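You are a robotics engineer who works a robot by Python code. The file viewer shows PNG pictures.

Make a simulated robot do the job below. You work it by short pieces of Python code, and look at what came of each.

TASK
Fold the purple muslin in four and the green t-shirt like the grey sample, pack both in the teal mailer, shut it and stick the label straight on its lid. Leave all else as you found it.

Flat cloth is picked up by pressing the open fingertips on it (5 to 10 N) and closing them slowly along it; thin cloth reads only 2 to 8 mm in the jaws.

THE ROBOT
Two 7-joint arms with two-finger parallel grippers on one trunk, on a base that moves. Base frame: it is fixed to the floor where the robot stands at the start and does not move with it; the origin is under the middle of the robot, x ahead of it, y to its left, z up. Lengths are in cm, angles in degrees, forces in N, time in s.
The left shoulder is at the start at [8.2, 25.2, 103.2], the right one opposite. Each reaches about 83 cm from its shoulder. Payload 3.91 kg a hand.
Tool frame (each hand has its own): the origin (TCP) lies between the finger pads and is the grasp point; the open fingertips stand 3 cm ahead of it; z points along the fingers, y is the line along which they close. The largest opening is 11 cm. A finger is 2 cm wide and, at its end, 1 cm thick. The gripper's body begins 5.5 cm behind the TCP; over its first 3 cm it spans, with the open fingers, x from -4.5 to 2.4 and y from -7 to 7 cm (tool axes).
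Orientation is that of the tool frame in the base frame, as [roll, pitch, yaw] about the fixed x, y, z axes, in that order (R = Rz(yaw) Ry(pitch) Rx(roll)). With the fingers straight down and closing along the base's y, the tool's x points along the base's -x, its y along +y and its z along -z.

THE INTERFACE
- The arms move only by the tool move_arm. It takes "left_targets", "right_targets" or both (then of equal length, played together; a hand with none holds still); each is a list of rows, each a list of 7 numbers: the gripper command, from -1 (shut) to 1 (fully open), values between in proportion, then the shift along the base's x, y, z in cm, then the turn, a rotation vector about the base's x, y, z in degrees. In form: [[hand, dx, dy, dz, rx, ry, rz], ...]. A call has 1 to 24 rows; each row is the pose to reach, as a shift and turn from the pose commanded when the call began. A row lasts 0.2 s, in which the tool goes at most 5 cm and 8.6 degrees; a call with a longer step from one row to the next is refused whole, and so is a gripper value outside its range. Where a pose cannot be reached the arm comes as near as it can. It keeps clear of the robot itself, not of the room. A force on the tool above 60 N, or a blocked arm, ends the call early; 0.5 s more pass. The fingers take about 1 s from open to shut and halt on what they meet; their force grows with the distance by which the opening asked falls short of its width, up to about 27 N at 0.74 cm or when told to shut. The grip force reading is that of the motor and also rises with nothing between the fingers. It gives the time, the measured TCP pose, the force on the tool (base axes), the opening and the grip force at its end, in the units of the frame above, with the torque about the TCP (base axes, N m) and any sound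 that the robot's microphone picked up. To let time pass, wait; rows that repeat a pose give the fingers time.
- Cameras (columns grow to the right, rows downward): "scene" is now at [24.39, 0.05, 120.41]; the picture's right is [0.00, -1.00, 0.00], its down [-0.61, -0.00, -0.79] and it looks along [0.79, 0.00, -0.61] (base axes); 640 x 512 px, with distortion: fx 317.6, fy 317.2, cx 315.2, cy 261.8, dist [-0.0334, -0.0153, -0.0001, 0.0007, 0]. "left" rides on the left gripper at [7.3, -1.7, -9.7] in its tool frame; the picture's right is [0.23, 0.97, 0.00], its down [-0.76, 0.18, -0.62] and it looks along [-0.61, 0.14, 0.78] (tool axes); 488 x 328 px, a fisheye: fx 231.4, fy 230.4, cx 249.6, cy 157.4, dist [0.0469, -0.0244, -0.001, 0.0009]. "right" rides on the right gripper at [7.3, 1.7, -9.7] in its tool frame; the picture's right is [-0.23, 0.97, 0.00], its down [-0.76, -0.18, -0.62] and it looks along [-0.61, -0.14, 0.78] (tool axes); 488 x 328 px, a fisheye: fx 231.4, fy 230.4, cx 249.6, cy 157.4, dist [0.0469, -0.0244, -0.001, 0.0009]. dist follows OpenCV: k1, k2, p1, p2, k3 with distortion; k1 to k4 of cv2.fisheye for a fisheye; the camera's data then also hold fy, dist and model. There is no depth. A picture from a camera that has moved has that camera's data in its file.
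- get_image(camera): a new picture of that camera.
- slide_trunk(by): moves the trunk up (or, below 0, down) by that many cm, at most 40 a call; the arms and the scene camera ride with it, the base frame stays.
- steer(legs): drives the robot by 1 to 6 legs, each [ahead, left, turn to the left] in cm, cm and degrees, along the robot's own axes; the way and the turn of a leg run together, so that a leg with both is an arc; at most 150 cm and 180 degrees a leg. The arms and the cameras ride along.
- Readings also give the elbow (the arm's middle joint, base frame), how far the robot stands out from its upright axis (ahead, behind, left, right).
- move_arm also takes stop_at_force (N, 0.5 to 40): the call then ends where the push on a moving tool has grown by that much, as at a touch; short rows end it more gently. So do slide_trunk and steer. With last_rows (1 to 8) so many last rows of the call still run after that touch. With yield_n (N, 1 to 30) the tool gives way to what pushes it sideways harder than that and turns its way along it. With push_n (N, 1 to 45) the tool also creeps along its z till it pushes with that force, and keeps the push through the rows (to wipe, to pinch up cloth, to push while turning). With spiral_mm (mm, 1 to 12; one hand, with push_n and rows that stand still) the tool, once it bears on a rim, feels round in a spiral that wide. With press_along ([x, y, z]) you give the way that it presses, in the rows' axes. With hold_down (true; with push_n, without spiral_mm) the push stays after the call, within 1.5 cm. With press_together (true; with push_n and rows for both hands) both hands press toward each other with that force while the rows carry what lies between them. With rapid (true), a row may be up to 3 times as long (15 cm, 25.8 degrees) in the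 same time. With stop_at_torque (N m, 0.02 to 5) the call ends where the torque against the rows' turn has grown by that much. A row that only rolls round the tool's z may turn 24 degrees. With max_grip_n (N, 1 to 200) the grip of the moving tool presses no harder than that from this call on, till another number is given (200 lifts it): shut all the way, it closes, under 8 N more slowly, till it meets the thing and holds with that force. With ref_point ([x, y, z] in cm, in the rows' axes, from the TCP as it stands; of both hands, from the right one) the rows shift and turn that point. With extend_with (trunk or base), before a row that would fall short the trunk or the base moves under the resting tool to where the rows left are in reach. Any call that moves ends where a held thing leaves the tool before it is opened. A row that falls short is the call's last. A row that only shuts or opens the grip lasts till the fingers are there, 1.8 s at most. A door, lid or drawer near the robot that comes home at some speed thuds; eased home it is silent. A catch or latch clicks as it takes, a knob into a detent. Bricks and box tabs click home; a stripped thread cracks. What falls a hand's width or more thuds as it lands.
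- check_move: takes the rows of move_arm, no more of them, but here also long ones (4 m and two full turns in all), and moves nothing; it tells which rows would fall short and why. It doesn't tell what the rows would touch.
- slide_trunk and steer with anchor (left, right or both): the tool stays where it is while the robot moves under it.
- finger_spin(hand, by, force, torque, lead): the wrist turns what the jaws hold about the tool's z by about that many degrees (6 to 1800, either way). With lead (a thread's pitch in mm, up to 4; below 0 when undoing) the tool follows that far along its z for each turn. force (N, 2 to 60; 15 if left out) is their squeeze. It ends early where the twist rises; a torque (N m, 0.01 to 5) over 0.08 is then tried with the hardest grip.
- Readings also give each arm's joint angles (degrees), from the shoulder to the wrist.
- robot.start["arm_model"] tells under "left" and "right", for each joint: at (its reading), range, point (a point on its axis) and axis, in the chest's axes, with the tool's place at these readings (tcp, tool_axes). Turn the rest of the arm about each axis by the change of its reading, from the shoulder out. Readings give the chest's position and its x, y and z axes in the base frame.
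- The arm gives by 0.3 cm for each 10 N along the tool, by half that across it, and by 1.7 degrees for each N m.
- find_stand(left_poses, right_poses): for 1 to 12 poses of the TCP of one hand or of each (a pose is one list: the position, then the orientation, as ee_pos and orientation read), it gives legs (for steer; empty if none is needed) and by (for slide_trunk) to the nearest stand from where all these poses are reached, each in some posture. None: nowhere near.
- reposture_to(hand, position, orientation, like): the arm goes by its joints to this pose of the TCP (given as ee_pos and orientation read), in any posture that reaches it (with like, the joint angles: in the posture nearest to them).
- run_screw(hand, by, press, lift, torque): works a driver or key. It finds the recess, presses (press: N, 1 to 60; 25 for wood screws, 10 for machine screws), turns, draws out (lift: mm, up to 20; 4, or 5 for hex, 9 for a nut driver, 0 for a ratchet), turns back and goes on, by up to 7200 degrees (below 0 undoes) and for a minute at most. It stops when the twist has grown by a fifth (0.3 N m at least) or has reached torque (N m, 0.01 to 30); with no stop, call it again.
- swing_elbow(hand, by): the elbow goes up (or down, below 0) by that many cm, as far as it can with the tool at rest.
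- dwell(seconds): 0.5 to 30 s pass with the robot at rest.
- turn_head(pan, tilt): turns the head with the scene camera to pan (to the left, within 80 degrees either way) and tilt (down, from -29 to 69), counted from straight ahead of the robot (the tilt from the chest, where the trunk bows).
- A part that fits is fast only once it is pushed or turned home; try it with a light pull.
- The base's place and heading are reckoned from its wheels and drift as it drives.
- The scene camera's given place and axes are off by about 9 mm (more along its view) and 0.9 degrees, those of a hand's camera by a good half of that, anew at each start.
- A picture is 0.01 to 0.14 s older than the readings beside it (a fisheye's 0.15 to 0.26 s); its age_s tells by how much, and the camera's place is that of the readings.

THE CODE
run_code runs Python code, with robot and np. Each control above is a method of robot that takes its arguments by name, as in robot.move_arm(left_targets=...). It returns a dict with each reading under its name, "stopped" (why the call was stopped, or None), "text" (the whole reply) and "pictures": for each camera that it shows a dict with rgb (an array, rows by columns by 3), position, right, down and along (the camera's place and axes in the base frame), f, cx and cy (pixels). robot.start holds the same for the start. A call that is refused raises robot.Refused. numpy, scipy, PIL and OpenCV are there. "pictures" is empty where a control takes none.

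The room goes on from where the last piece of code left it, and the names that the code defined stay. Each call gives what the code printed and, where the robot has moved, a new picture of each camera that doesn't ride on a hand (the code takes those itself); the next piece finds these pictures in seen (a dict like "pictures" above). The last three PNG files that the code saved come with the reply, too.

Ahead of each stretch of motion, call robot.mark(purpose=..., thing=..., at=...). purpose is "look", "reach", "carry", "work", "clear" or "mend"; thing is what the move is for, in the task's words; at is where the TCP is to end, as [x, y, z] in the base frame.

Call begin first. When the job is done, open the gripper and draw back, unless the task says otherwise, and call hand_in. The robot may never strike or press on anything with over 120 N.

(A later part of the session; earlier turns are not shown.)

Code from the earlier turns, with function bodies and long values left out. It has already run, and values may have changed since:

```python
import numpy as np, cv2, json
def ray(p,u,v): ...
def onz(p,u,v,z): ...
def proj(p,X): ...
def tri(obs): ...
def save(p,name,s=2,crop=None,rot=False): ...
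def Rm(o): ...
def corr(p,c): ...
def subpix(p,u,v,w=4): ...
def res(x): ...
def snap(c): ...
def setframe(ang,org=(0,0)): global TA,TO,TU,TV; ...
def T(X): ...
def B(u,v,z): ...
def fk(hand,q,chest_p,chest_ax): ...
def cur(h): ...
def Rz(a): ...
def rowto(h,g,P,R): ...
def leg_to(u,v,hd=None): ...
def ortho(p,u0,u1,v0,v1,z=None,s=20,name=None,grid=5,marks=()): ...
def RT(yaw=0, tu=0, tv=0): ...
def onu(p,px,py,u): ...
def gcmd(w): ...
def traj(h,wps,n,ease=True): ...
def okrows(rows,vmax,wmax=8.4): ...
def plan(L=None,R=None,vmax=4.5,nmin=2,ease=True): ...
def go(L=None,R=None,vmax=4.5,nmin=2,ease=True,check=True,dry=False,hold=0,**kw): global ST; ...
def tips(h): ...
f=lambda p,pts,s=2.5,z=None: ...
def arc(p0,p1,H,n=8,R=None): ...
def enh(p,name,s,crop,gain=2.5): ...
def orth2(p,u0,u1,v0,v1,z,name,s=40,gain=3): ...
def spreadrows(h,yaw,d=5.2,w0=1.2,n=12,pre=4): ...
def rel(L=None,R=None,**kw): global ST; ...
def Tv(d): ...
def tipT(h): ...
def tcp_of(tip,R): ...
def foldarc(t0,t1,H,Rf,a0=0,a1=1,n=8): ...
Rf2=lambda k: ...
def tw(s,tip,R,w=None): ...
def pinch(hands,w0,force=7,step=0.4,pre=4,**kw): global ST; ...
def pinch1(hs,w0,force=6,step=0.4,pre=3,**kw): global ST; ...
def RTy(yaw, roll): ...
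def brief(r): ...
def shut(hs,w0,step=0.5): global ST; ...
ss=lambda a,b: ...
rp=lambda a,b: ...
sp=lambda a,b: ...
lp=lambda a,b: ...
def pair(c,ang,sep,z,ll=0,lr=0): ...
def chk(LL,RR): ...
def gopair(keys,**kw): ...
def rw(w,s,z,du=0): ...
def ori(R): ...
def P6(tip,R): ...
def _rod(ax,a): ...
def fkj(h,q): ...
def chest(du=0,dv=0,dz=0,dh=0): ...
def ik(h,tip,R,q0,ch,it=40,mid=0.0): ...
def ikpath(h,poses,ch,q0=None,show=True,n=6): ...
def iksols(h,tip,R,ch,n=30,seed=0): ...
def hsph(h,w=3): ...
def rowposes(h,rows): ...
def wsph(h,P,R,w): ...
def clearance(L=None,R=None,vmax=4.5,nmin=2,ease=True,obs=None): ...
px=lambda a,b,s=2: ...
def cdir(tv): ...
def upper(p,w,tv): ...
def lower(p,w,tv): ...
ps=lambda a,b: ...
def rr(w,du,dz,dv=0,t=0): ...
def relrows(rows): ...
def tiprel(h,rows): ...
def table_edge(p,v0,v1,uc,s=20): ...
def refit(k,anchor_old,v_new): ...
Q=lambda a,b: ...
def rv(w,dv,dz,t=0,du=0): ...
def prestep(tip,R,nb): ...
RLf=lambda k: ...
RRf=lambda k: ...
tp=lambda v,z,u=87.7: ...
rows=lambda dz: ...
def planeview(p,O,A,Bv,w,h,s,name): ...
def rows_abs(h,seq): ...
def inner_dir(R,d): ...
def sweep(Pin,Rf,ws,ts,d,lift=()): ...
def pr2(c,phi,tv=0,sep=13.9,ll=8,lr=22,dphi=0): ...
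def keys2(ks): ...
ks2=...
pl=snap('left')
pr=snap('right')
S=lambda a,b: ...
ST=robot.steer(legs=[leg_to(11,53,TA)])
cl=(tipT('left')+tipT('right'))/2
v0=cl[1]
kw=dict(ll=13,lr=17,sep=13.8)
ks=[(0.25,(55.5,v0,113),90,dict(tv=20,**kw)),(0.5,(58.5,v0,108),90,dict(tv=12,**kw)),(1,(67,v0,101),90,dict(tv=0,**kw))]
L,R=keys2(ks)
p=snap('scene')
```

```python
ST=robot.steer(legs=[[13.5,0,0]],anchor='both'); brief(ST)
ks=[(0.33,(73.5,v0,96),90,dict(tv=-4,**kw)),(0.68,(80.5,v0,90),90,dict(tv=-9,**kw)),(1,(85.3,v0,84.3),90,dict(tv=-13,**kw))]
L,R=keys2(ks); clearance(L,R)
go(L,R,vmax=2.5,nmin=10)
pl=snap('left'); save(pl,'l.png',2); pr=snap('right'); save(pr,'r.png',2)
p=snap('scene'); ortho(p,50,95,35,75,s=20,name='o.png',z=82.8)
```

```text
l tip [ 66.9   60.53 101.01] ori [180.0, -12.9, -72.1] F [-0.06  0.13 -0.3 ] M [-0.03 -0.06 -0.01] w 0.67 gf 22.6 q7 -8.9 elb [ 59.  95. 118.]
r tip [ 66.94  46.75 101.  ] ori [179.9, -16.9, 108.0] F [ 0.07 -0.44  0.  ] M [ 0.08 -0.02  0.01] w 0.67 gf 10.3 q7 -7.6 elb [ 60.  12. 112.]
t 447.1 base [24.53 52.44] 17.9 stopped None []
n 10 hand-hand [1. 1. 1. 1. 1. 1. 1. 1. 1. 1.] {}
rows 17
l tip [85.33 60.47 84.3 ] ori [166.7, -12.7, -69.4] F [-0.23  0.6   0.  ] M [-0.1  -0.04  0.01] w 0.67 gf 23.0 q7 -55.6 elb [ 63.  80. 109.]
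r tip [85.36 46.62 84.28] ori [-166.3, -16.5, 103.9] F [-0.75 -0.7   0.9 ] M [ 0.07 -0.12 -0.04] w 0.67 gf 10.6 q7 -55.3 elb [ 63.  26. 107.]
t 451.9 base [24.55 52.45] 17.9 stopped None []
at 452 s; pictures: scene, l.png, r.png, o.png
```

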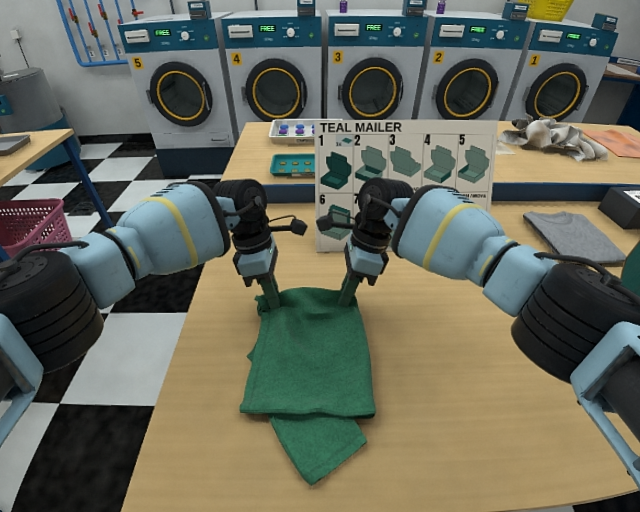

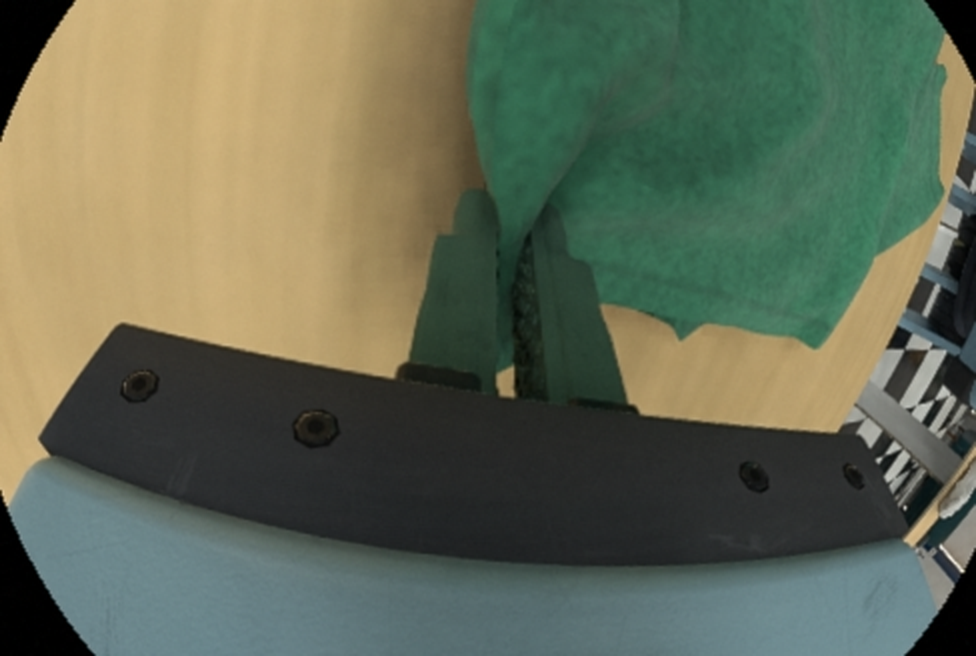

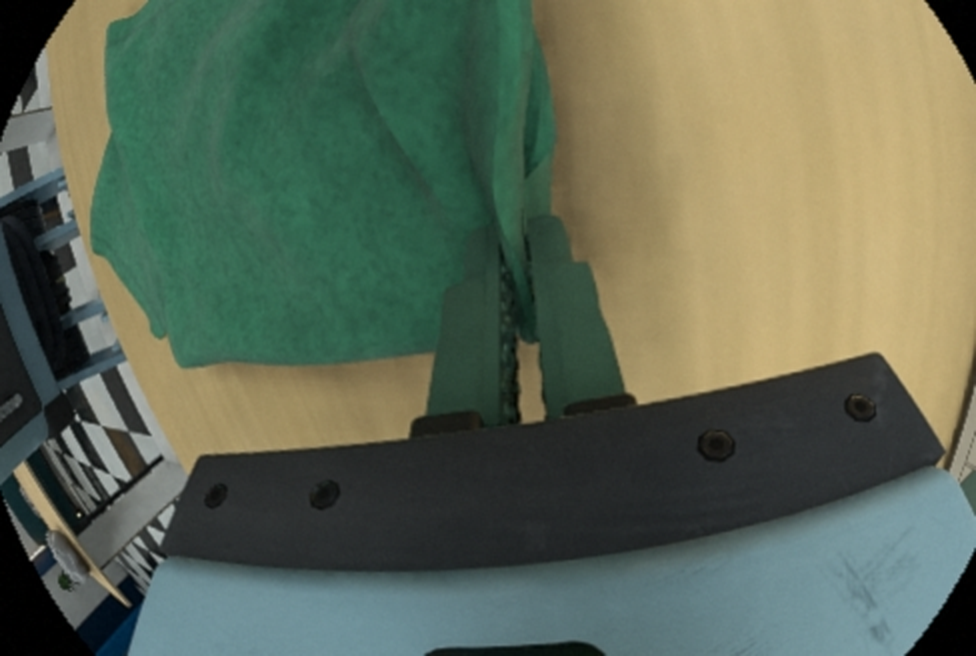

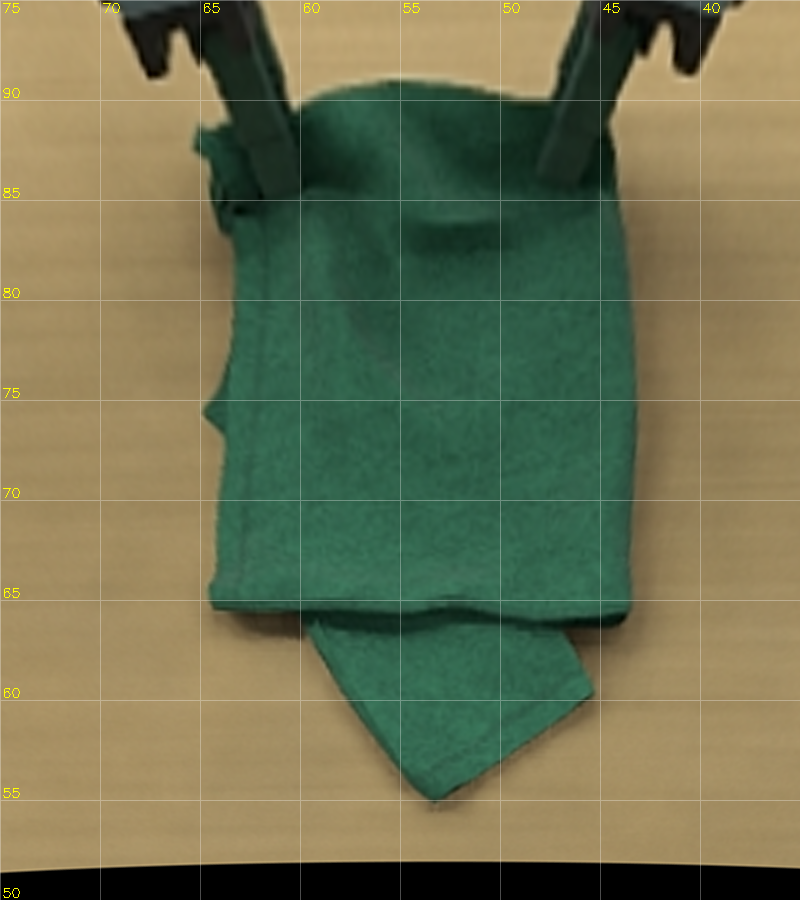

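```python
Lr=[rr(1.9,0.4,0,0,2),rr(1.9,1.3,0,0,5),rr(1.9,2.3,0,0,8),rr(1.9,3.3,0.1,0,11),rr(1.9,4.3,0.4,0,14),rr(2.2,5.1,1.6,0,16),rr(2.6,5.0,4,0.3,17),rr(3,4.0,6.5,0.8,17)]
Rr=[rr(1.9,0.4,0,0,2),rr(1.9,1.3,0,0,5),rr(1.9,2.3,0,0,8),rr(1.9,3.3,0.1,0,11),rr(1.9,4.3,0.4,0,14),rr(2.2,5.1,1.6,0,17),rr(2.6,4.5,4,0,20),rr(3,2,6.5,0,23)]
Lr=tiprel('left',Lr);Rr=tiprel('right',Rr)
t=robot.check_move(left_targets=relrows(Lr),right_targets=relrows(Rr))['text']; print(t)
if 'every' in t:
    rel(L=Lr,R=Rr)
    p=snap('scene'); ortho(p,50,95,35,75,s=20,name='o.png',z=83)
    L=[tw(0.4,(89,63,92),RT(55,-8,2)),tw(1,(87,63,89),RT(0,-3,0),3.8)]
    R=[tw(0.45,(73,50,92),RT(-115,10,8)),tw(1,(66,62.5,89),RT(-180,-3,5),3.8)]
    clearance(L,R); go(L,R,dry=True)
```

```text
every row is in reach
l tip [89.39 61.24 90.84] ori [-176.0, -12.8, -73.1] F [ 0.28  0.54 -0.1 ] M [-0.08  0.02 -0.02] w 3.0 gf 0.0 q7 -48.6 elb [ 63.  85. 113.]
r tip [87.35 46.64 90.78] ori [169.6, -16.8, 110.9] F [ 0.07 -0.76 -0.1 ] M [0.12 0.   0.03] w 2.96 gf 0.1 q7 -40.8 elb [ 62.  18. 109.]
t 454.1 base [24.54 52.44] 17.9 stopped None []
n 22 hand-hand [3. 3. 3. 4. 4. 4. 5. 5. 5. 5. 5. 4. 4. 4. 3. 3. 3. 3. 2. 2. 2. 2.] {}
CHECK n= 22 every row is in reach
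at 454 s; pictures: scene, o.png
```

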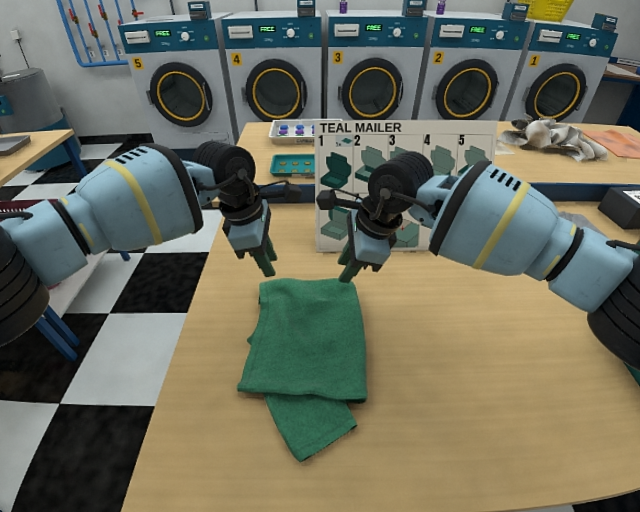

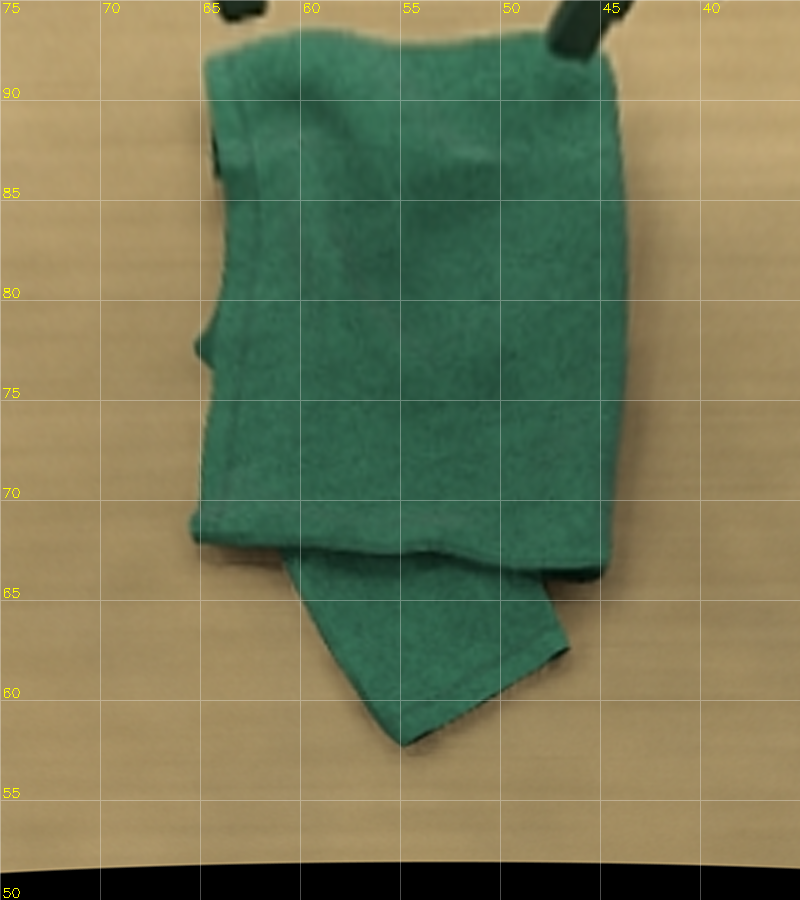

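```python
nb=(30.5,55,0)
pL,RL=prestep((90,63.3,90),RT(0,-3,0),nb); pR,RR_=prestep((69,63.8,90),RT(-180,-3,8),nb); print(pL,pR)
L=[tw(0.4,(88,62.5,92),RT(55,-8,2)),tw(1,pL,RL,3.8)]
R=[tw(0.45,(72,49,92),RT(-115,10,10)),tw(1,pR,RR_,3.8)]
clearance(L,R)
robot.mark(purpose='mend',thing='green t-shirt',at=list(map(float,B(90.5,63.3,86.5))))
if go(L,R):
    ST=robot.steer(legs=[leg_to(nb[0],nb[1],TA+nb[2])]); brief(ST)
pl=snap('left'); save(pl,'l.png',2); pr=snap('right'); save(pr,'r.png',2)
```

```text
[84.04 60.78 90.  ] [63.04 61.27 90.  ]
n 22 hand-hand [3. 3. 3. 4. 4. 5. 5. 5. 5. 6. 5. 5. 5. 4. 4. 4. 3. 3. 3. 3. 3. 3.] {}
rows 22
l tip [83.98 60.77 89.94] ori [-177.0, -0.3, -162.1] F [-0.07  0.44 -0.1 ] M [-0.06 -0.01 -0.01] w 3.59 gf 0.0 q7 -126.8 elb [ 63.  85. 114.]
r tip [63.02 61.31 90.01] ori [177.0, -8.0, 18.0] F [-0.22 -0.03  0.1 ] M [ 0.   -0.03  0.01] w 3.85 gf 0.0 q7 101.2 elb [ 63.  32. 110.]
t 459.0 base [24.55 52.45] 17.9 stopped None []
l tip [90.11 63.34 89.86] ori [-177.0, -0.4, -162.0] F [-0.13  0.57 -0.5 ] M [-0.07 -0.04  0.  ] w 3.59 gf 0.0 q7 -126.7 elb [ 69.  87. 114.]
r tip [69.17 63.85 89.97] ori [177.0, -7.9, 18.0] F [-0.38 -0.19 -0.2 ] M [ 0.02 -0.07  0.01] w 3.85 gf 0.1 q7 101.1 elb [ 69.  34. 110.]
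t 460.3 base [30.2  55.27] 17.8 stopped None []
at 460 s; pictures: scene, l.png, r.png
```

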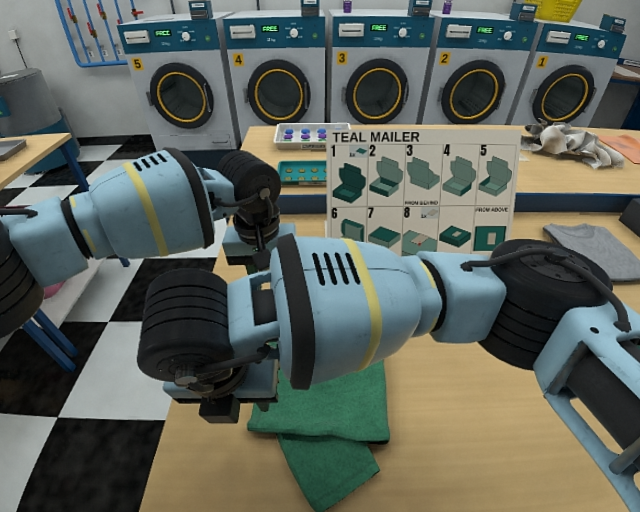

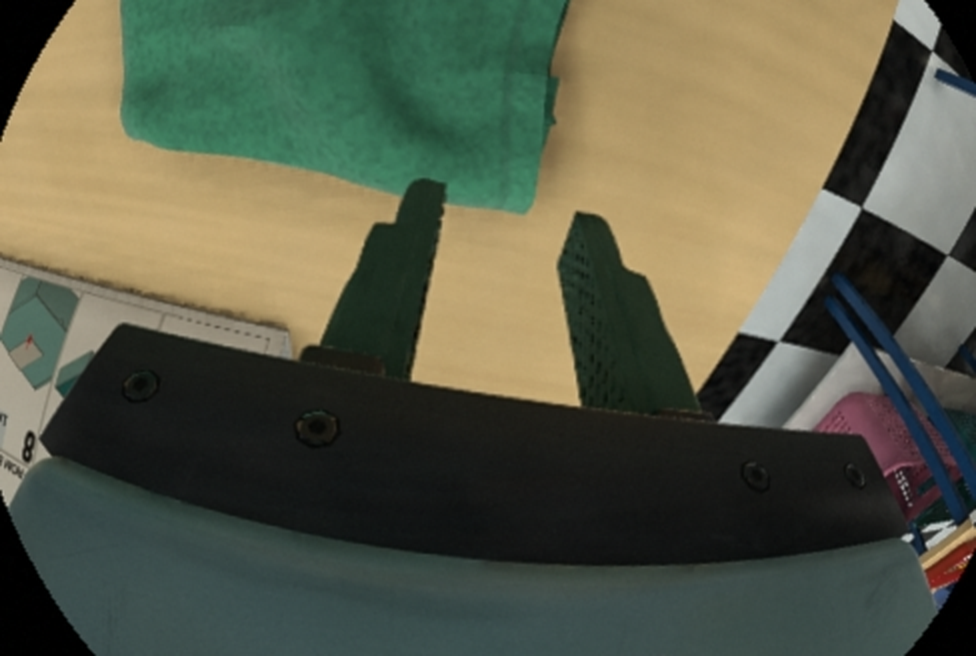

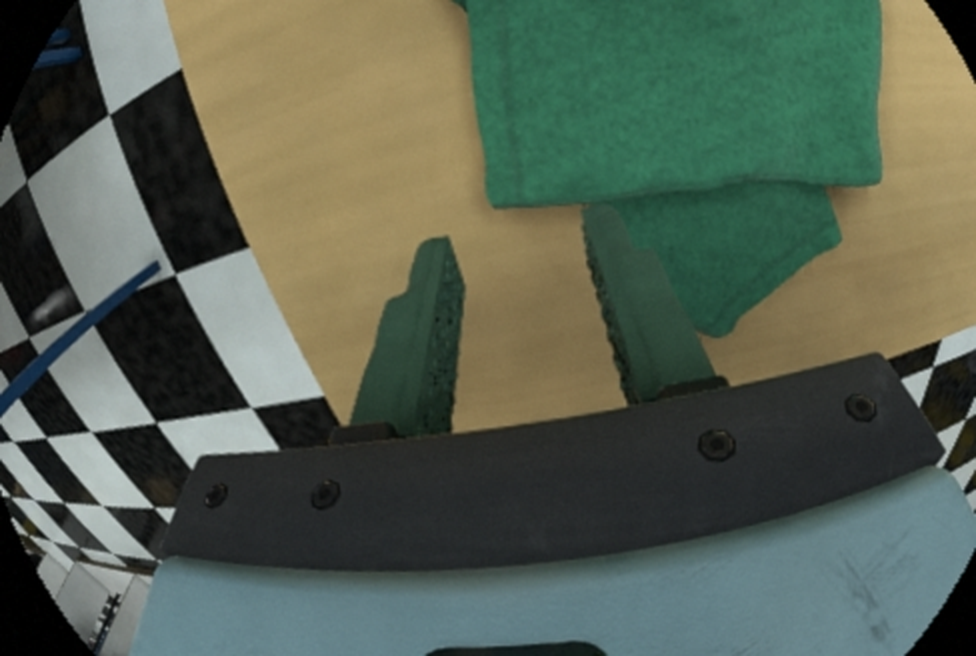

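```python
p3=snap('scene')
q=proj(p,B(92.1,64.8,83))[0]; X,e=tri([(p,*q),(pl,*px(528,212))]); print('far',T(X),e)
X,e=tri([(p3,247.5,429),(pr,*px(493,208))]); print('near',T(X),e)
for z in(82.5,83.5,84.5): print(z,f(pl,[(528,212),(540,170),(447,204)],2,z=z),f(pr,[(493,208),(484,150),(580,205)],2,z=z))
save(p3,'s.png',8,(235,390,345,470))
```

```text
far [92.91 64.94 82.18] [0.07, 0.07]
near [68.38 65.15 82.27] [0.29, 0.29]
82.5 [array([92.78, 64.83, 82.5 ]), array([90.67, 64.81, 82.5 ]), array([93.29, 61.16, 82.5 ])] [array([68.52, 64.85, 82.5 ]), array([71.25, 64.61, 82.5 ]), array([67.76, 60.89, 82.5 ])]
83.5 [array([92.33, 64.71, 83.5 ]), array([90.33, 64.69, 83.5 ]), array([92.81, 61.22, 83.5 ])] [array([68.81, 64.79, 83.5 ]), array([71.41, 64.56, 83.5 ]), array([68.09, 61.02, 83.5 ])]
84.5 [array([91.88, 64.58, 84.5 ]), array([89.99, 64.56, 84.5 ]), array([92.34, 61.28, 84.5 ])] [array([69.11, 64.73, 84.5 ]), array([71.57, 64.51, 84.5 ]), array([68.42, 61.15, 84.5 ])]
at 460 s; pictures: s.png
```

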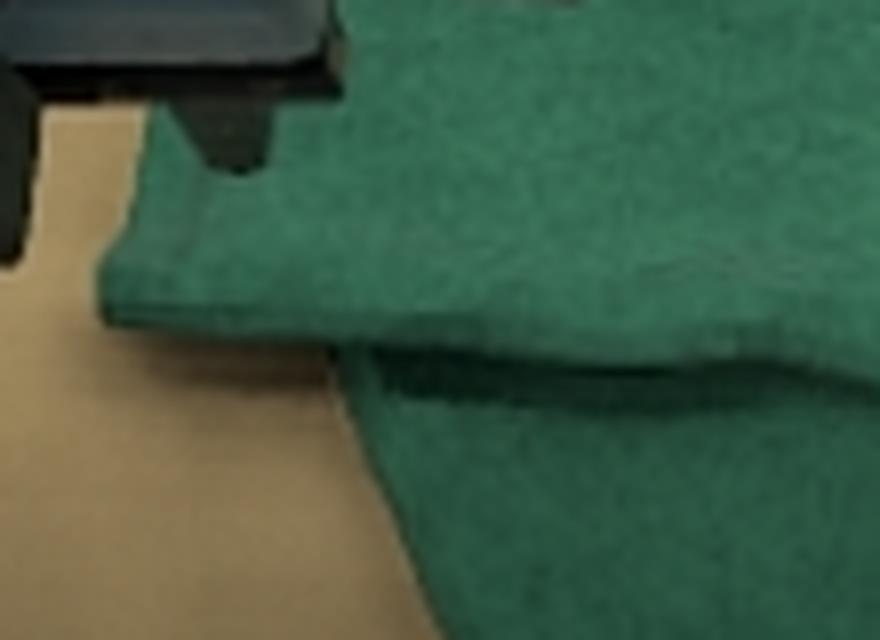

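```python
RLh=RT(0,-3,0); RRh=RT(-180,-3,6)
tl=np.array([91.2,63.6,82.98]); tr=np.array([69.6,63.6,82.42])
L=[tw(0.6,tl+[0,0,2.5],RLh),tw(1,tl,RLh,3.8)];R=[tw(0.6,tr+[0,0,2.5],RRh),tw(1,tr,RRh,3.8)]
clearance(L,R)
if go(L,R,vmax=2.5):
    ws=[3.3,2.7,2.1,1.5,0.9]
    rows=[(w,0,-0.12*(3.8-w),0) for w in ws]+[(0,0,-0.41,0),(0,0,-0.5,0.8),(0,0,-0.8,2.0),(0,0,-1.2,3.4)]
    rel(L=rows,R=rows)
pl=snap('left'); save(pl,'l.png',2); pr=snap('right'); save(pr,'r.png',2)
```

```text
n 2 hand-hand [3. 3.] {}
rows 5
l tip [91.19 63.57 83.12] ori [-177.0, 0.1, -162.0] F [0.03 0.41 0.9 ] M [-0.1  -0.01  0.  ] w 3.59 gf 0.4 q7 -130.4 elb [ 69.  86. 110.]
r tip [69.54 63.6  82.48] ori [177.0, -6.1, 18.0] F [-0.54 -0.04  0.1 ] M [ 0.   -0.05  0.02] w 3.85 gf 0.1 q7 98.0 elb [ 69.  34. 106.]
t 461.7 base [30.23 55.27] 17.8 stopped None []
l tip [91.1  62.38 86.47] ori [-177.2, 0.1, -162.1] F [-0.1   0.35 -0.5 ] M [-0.06 -0.01 -0.01] w 0.22 gf 26.8 q7 -128.9 elb [ 70.  85. 112.]
r tip [69.58 62.41 85.9 ] ori [177.1, -6.1, 18.0] F [-0.38  0.12 -0.5 ] M [-0.02 -0.07  0.01] w 0.26 gf 22.1 q7 98.7 elb [ 69.  33. 108.]
t 465.3 base [30.22 55.28] 17.8 stopped None []
at 466 s; pictures: scene, l.png, r.png
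```

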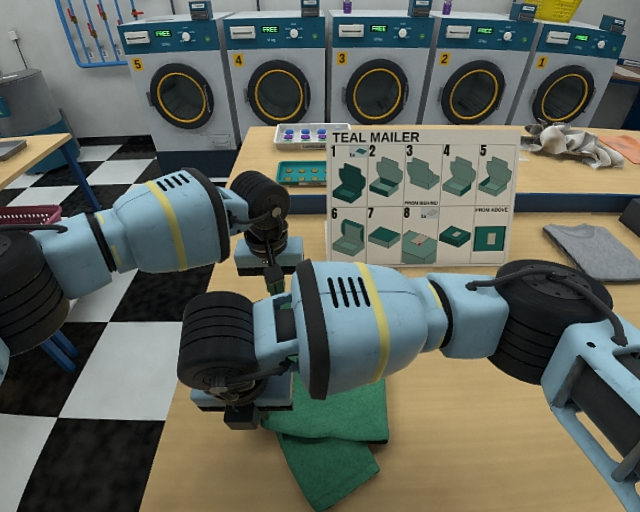

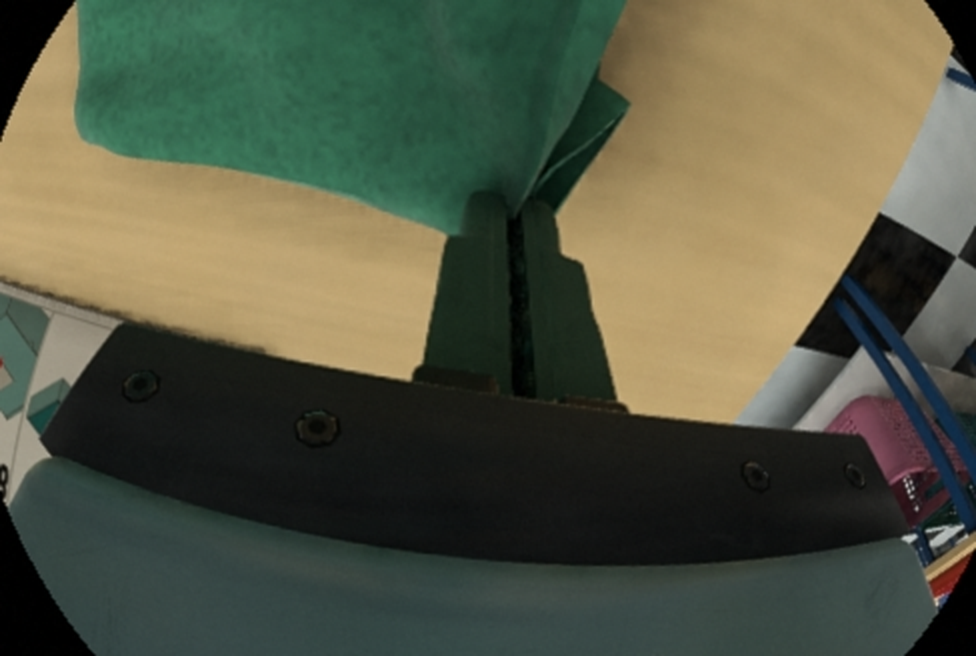

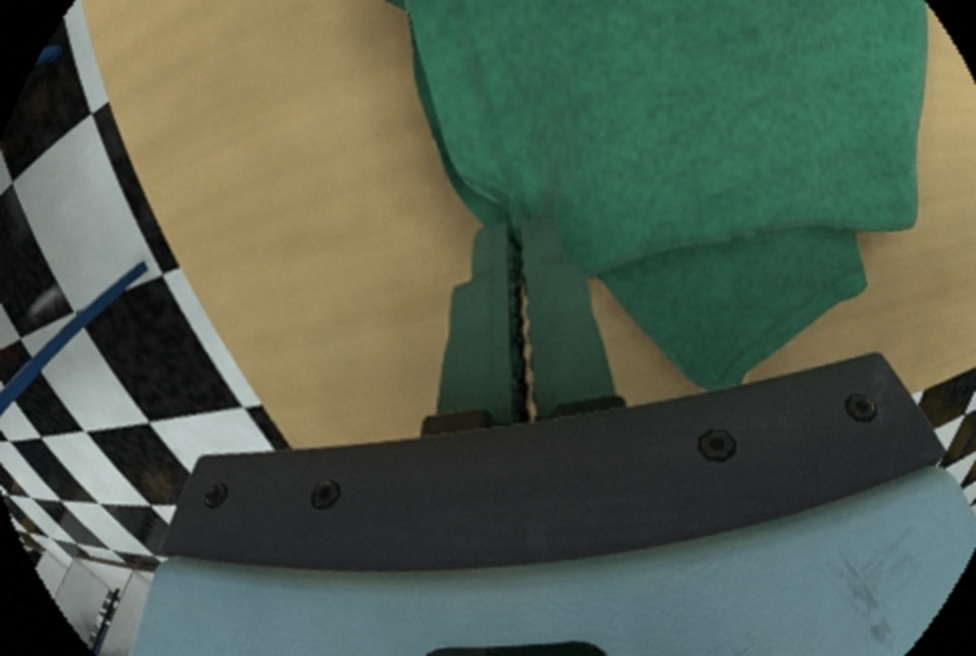

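```python
keys=[(0.5,59.5,93,-2),(1,56,98.5,0)]
L=[tw(s,(91.2,v,z+0.4),RT(0,t,0)) for s,v,z,t in keys]; R=[tw(s,(69.4,v,z),RT(-180,t,6)) for s,v,z,t in keys]
robot.mark(purpose='mend',thing='green t-shirt',at=list(map(float,B(91,23.5,86.5))))
if go(L,R,vmax=3,nmin=6):
    ST=robot.steer(legs=[[0,-23,0]]); brief(ST)
pl=snap('left'); save(pl,'l.png',2); pr=snap('right'); save(pr,'r.png',2)
```

```text
rows 7
l tip [91.24 55.99 98.86] ori [-179.6, 0.1, -162.1] F [-0.13  0.57 -0.7 ] M [-0.09 -0.   -0.01] w 0.22 gf 27.7 q7 -128.2 elb [ 70.  78. 118.]
r tip [69.4  55.94 98.51] ori [-180.0, -6.2, 17.8] F [-0.44 -0.38 -0.1 ] M [ 0.02 -0.09  0.02] w 0.26 gf 21.3 q7 99.9 elb [ 70.  26. 116.]
t 467.5 base [30.22 55.28] 17.8 stopped None []
l tip [91.32 32.8  98.84] ori [-179.5, 0.1, -161.9] F [ 0.18  0.89 -0.5 ] M [-0.12  0.03 -0.02] w 0.22 gf 26.6 q7 -128.2 elb [ 70.  55. 118.]
r tip [69.4  32.72 98.43] ori [-180.0, -6.2, 17.9] F [-0.09 -0.29 -0.4 ] M [ 0.04 -0.03  0.01] w 0.26 gf 21.9 q7 100.0 elb [ 70.   2. 115.]
t 470.7 base [30.65 31.77] 18.1 stopped None []
at 471 s; pictures: scene, l.png, r.png
```

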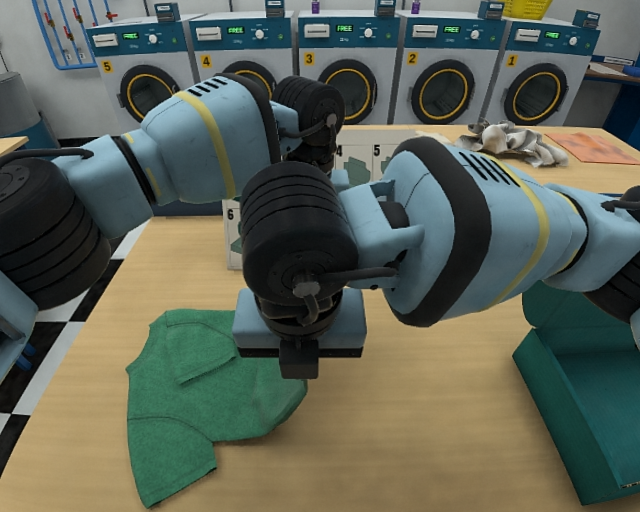

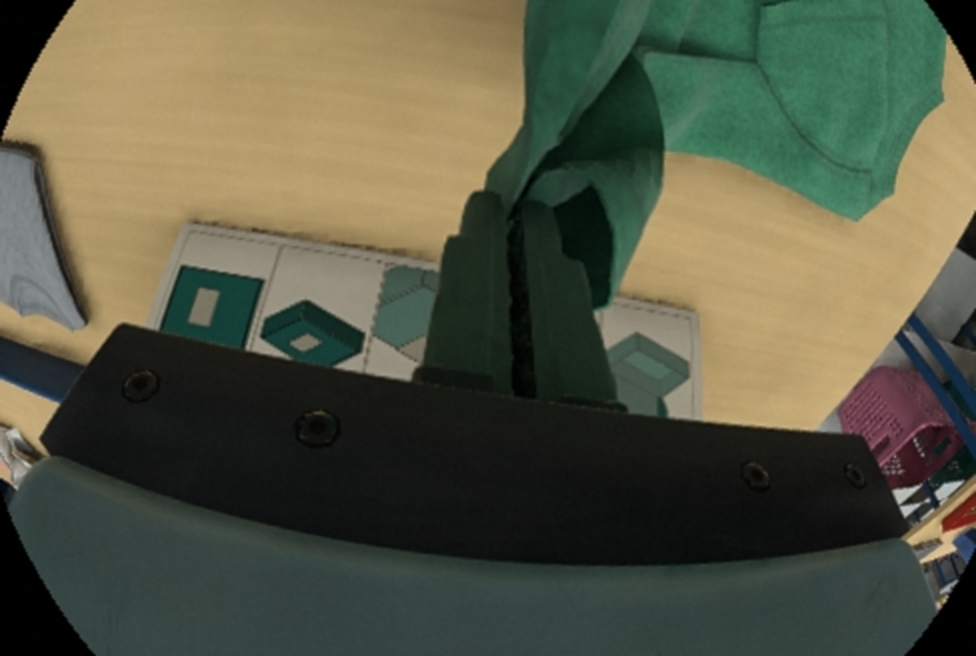

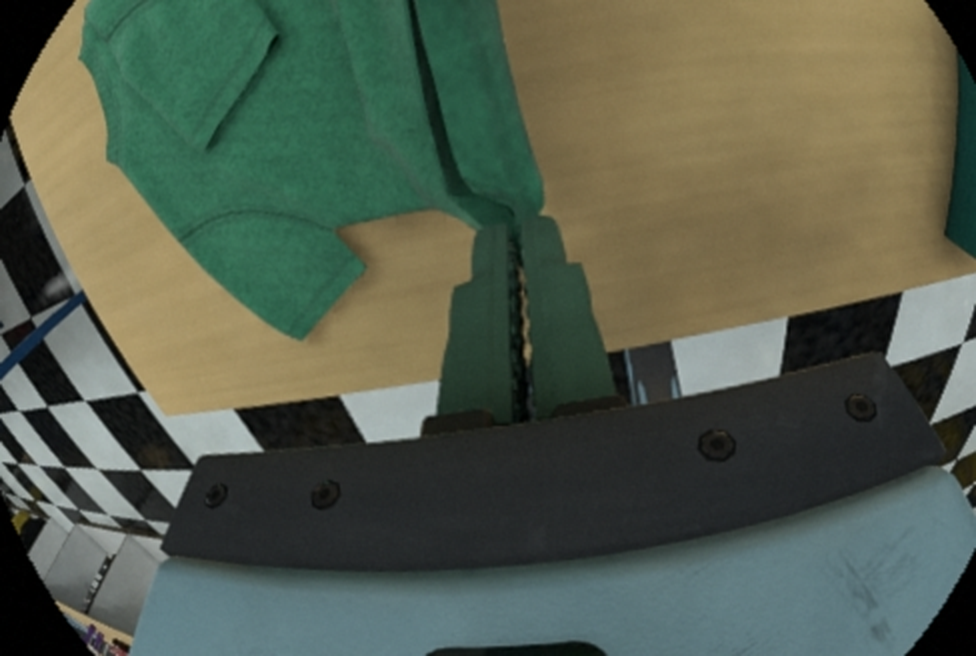

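```python
ps=snap('scene'); pl=snap('left'); pr=snap('right')
save(ps,'s.png',2); save(pl,'l.png',2); save(pr,'r.png',2)
brief(ST)
```

```text
l tip [91.32 32.8  98.84] ori [-179.5, 0.1, -161.9] F [ 0.18  0.89 -0.5 ] M [-0.12  0.03 -0.02] w 0.22 gf 26.6 q7 -128.2 elb [ 70.  55. 118.]
r tip [69.4  32.72 98.43] ori [-180.0, -6.2, 17.9] F [-0.09 -0.29 -0.4 ] M [ 0.04 -0.03  0.01] w 0.26 gf 21.9 q7 100.0 elb [ 70.   2. 115.]
t 470.7 base [30.65 31.77] 18.1 stopped None []
at 471 s; pictures: s.png, l.png, r.png
```

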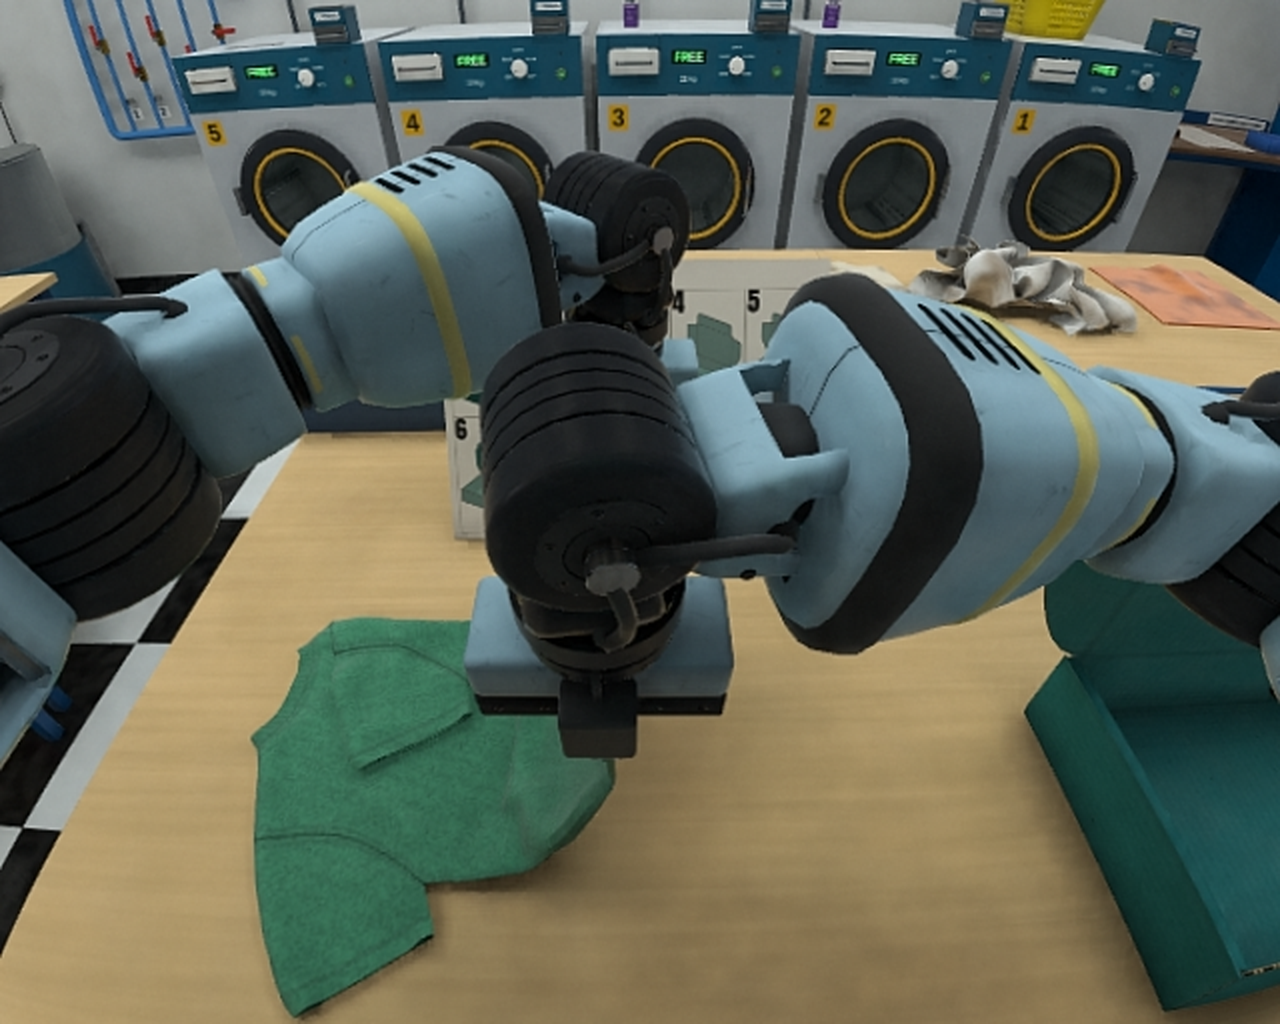

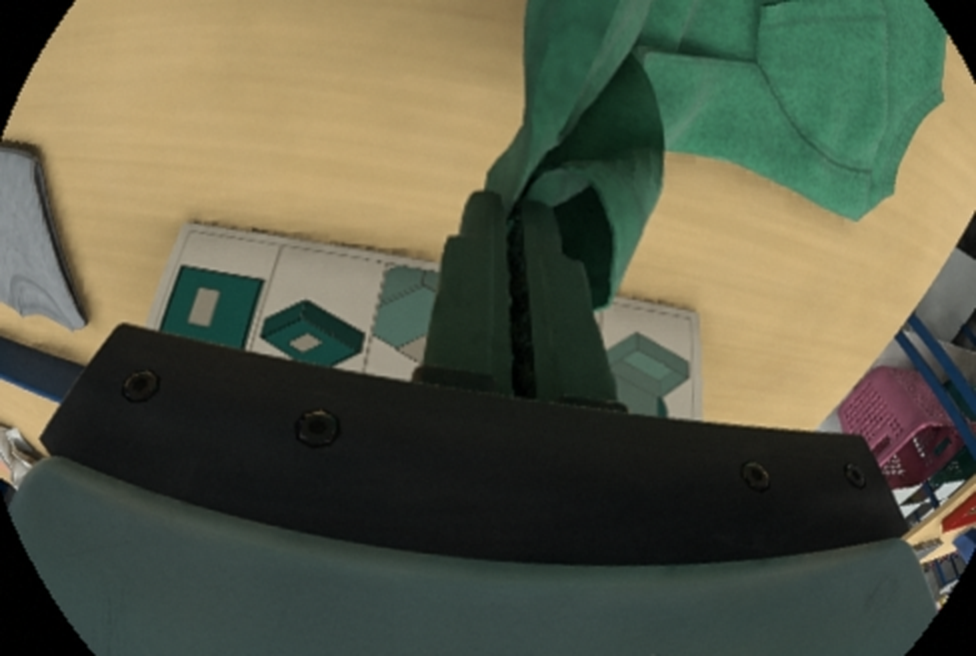

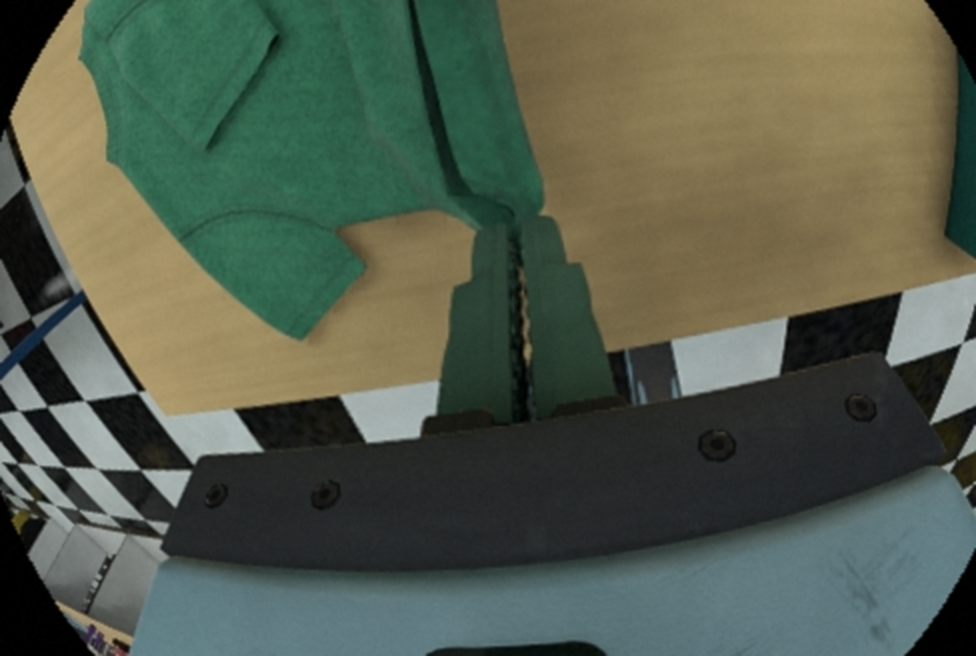

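```python
ortho(ps,50,100,15,80,z=82.5,s=14,name='o.png')
RL=RT(0); RR=RT(-180,0,6)
L=[tw(0.5,(91.3,26.3,92.0),RL),tw(1,(91.3,23.3,83.4),RL)]
R=[tw(0.5,(69.2,26.3,91.7),RR),tw(1,(69.0,23.3,83.2),RR)]
clearance(L,R); go(L,R,dry=True)
```

```text
n 6 hand-hand [3. 3. 3. 3. 3. 3.] {}
CHECK n= 6 left hand would fall short: row 4, 5, 6 (row 4: the arm would meet the robot's body; short by 1.7 cm and 0.0 degrees; no clear posture reaches the last pose from here; it does with the base 10.0 cm ahead and 0.0 to the left; it does with the tool turned by [9.0, -29.0, 0.0] degrees about the base axes; with extend_with the robot looks for a place from which the rows are in reach)
at 471 s; pictures: scene, o.png
```

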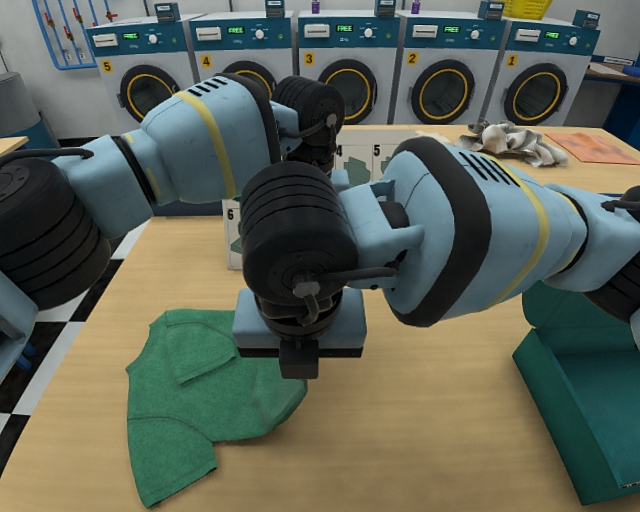

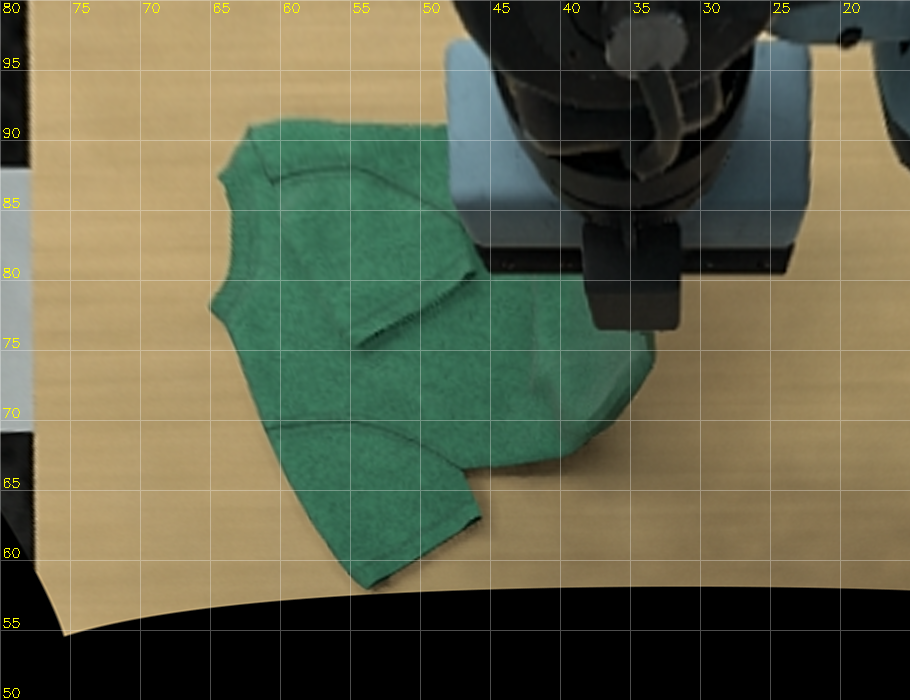

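```python
for tu,tv in[(0,6),(0,10),(-8,0),(-8,5),(-12,4),(-15,0)]:
    RL=RT(0,tu,tv)
    L=[tw(0.5,(91.1,26.3,92.0),RT(0,tu*0.6,tv*0.6)),tw(1,(91.0,23.3,83.4),RL)]
    R=[tw(0.5,(69.2,26.3,91.7),RR),tw(1,(68.8,23.3,83.2),RR)]
    print(tu,tv); clearance(L,R); go(L,R,dry=True)
ikpath('right',[((68.8,23.3,83.2),RR)],chest())
```

```text
0 6
n 6 hand-hand [3. 3. 2. 2. 2. 2.] {}
CHECK n= 6 every row is in reach
0 10
n 6 hand-hand [3. 2. 2. 1. 1. 1.] {}
CHECK n= 6 every row is in reach
-8 0
n 6 hand-hand [3. 3. 3. 3. 3. 3.] {}
CHECK n= 6 every row is in reach
-8 5
n 6 hand-hand [3. 3. 2. 2. 2. 2.] {}
CHECK n= 6 every row is in reach
-12 4
n 6 hand-hand [3. 3. 3. 3. 3. 3.] {}
CHECK n= 6 every row is in reach
-15 0
n 6 hand-hand [3. 3. 3. 4. 4. 4.] {}
CHECK n= 6 every row is in reach
  r [69. 23. 83.] [ 100.   31.  -94.  124. -113.   88.   94.] err 0.0 elb [ 66.  -7. 107.]
at 471 s; pictures: scene
```

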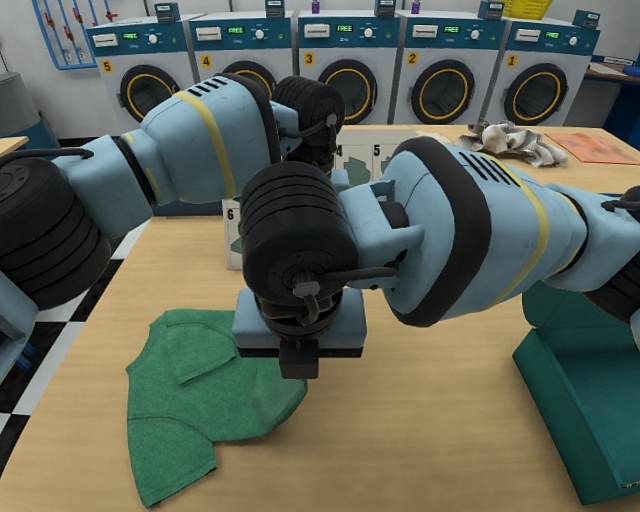

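```python
RL=RT(0,0,6)
L=[tw(0.5,(91.1,26.5,92.0),RT(0,0,4)),tw(1,(91.0,23.3,83.6),RL)]
R=[tw(0.5,(69.1,26.5,91.7),RR),tw(1,(68.7,23.3,83.3),RR)]
robot.mark(purpose='mend',thing='green t-shirt',at=list(map(float,B(91.0,23.3,86.6))))
go(L,R,vmax=3.0)
ps=snap('scene'); pl=snap('left'); pr=snap('right')
ortho(ps,50,100,10,75,z=82.5,s=14,name='o.png'); save(pl,'l.png',2); save(pr,'r.png',2)
```

```text
rows 9
l tip [91.01 23.26 83.57] ori [179.7, 6.0, -162.2] F [ 0.06  0.51 -0.2 ] M [-0.07  0.   -0.01] w 0.22 gf 27.1 q7 -127.6 elb [ 67.  45. 110.]
r tip [68.64 23.13 83.33] ori [-180.0, -6.1, 17.9] F [0.03 0.1  0.2 ] M [-0.01  0.    0.01] w 0.26 gf 21.9 q7 94.5 elb [ 66.  -8. 107.]
t 473.7 base [30.65 31.73] 18.0 stopped None []
at 474 s; pictures: scene, o.png, l.png, r.png
```

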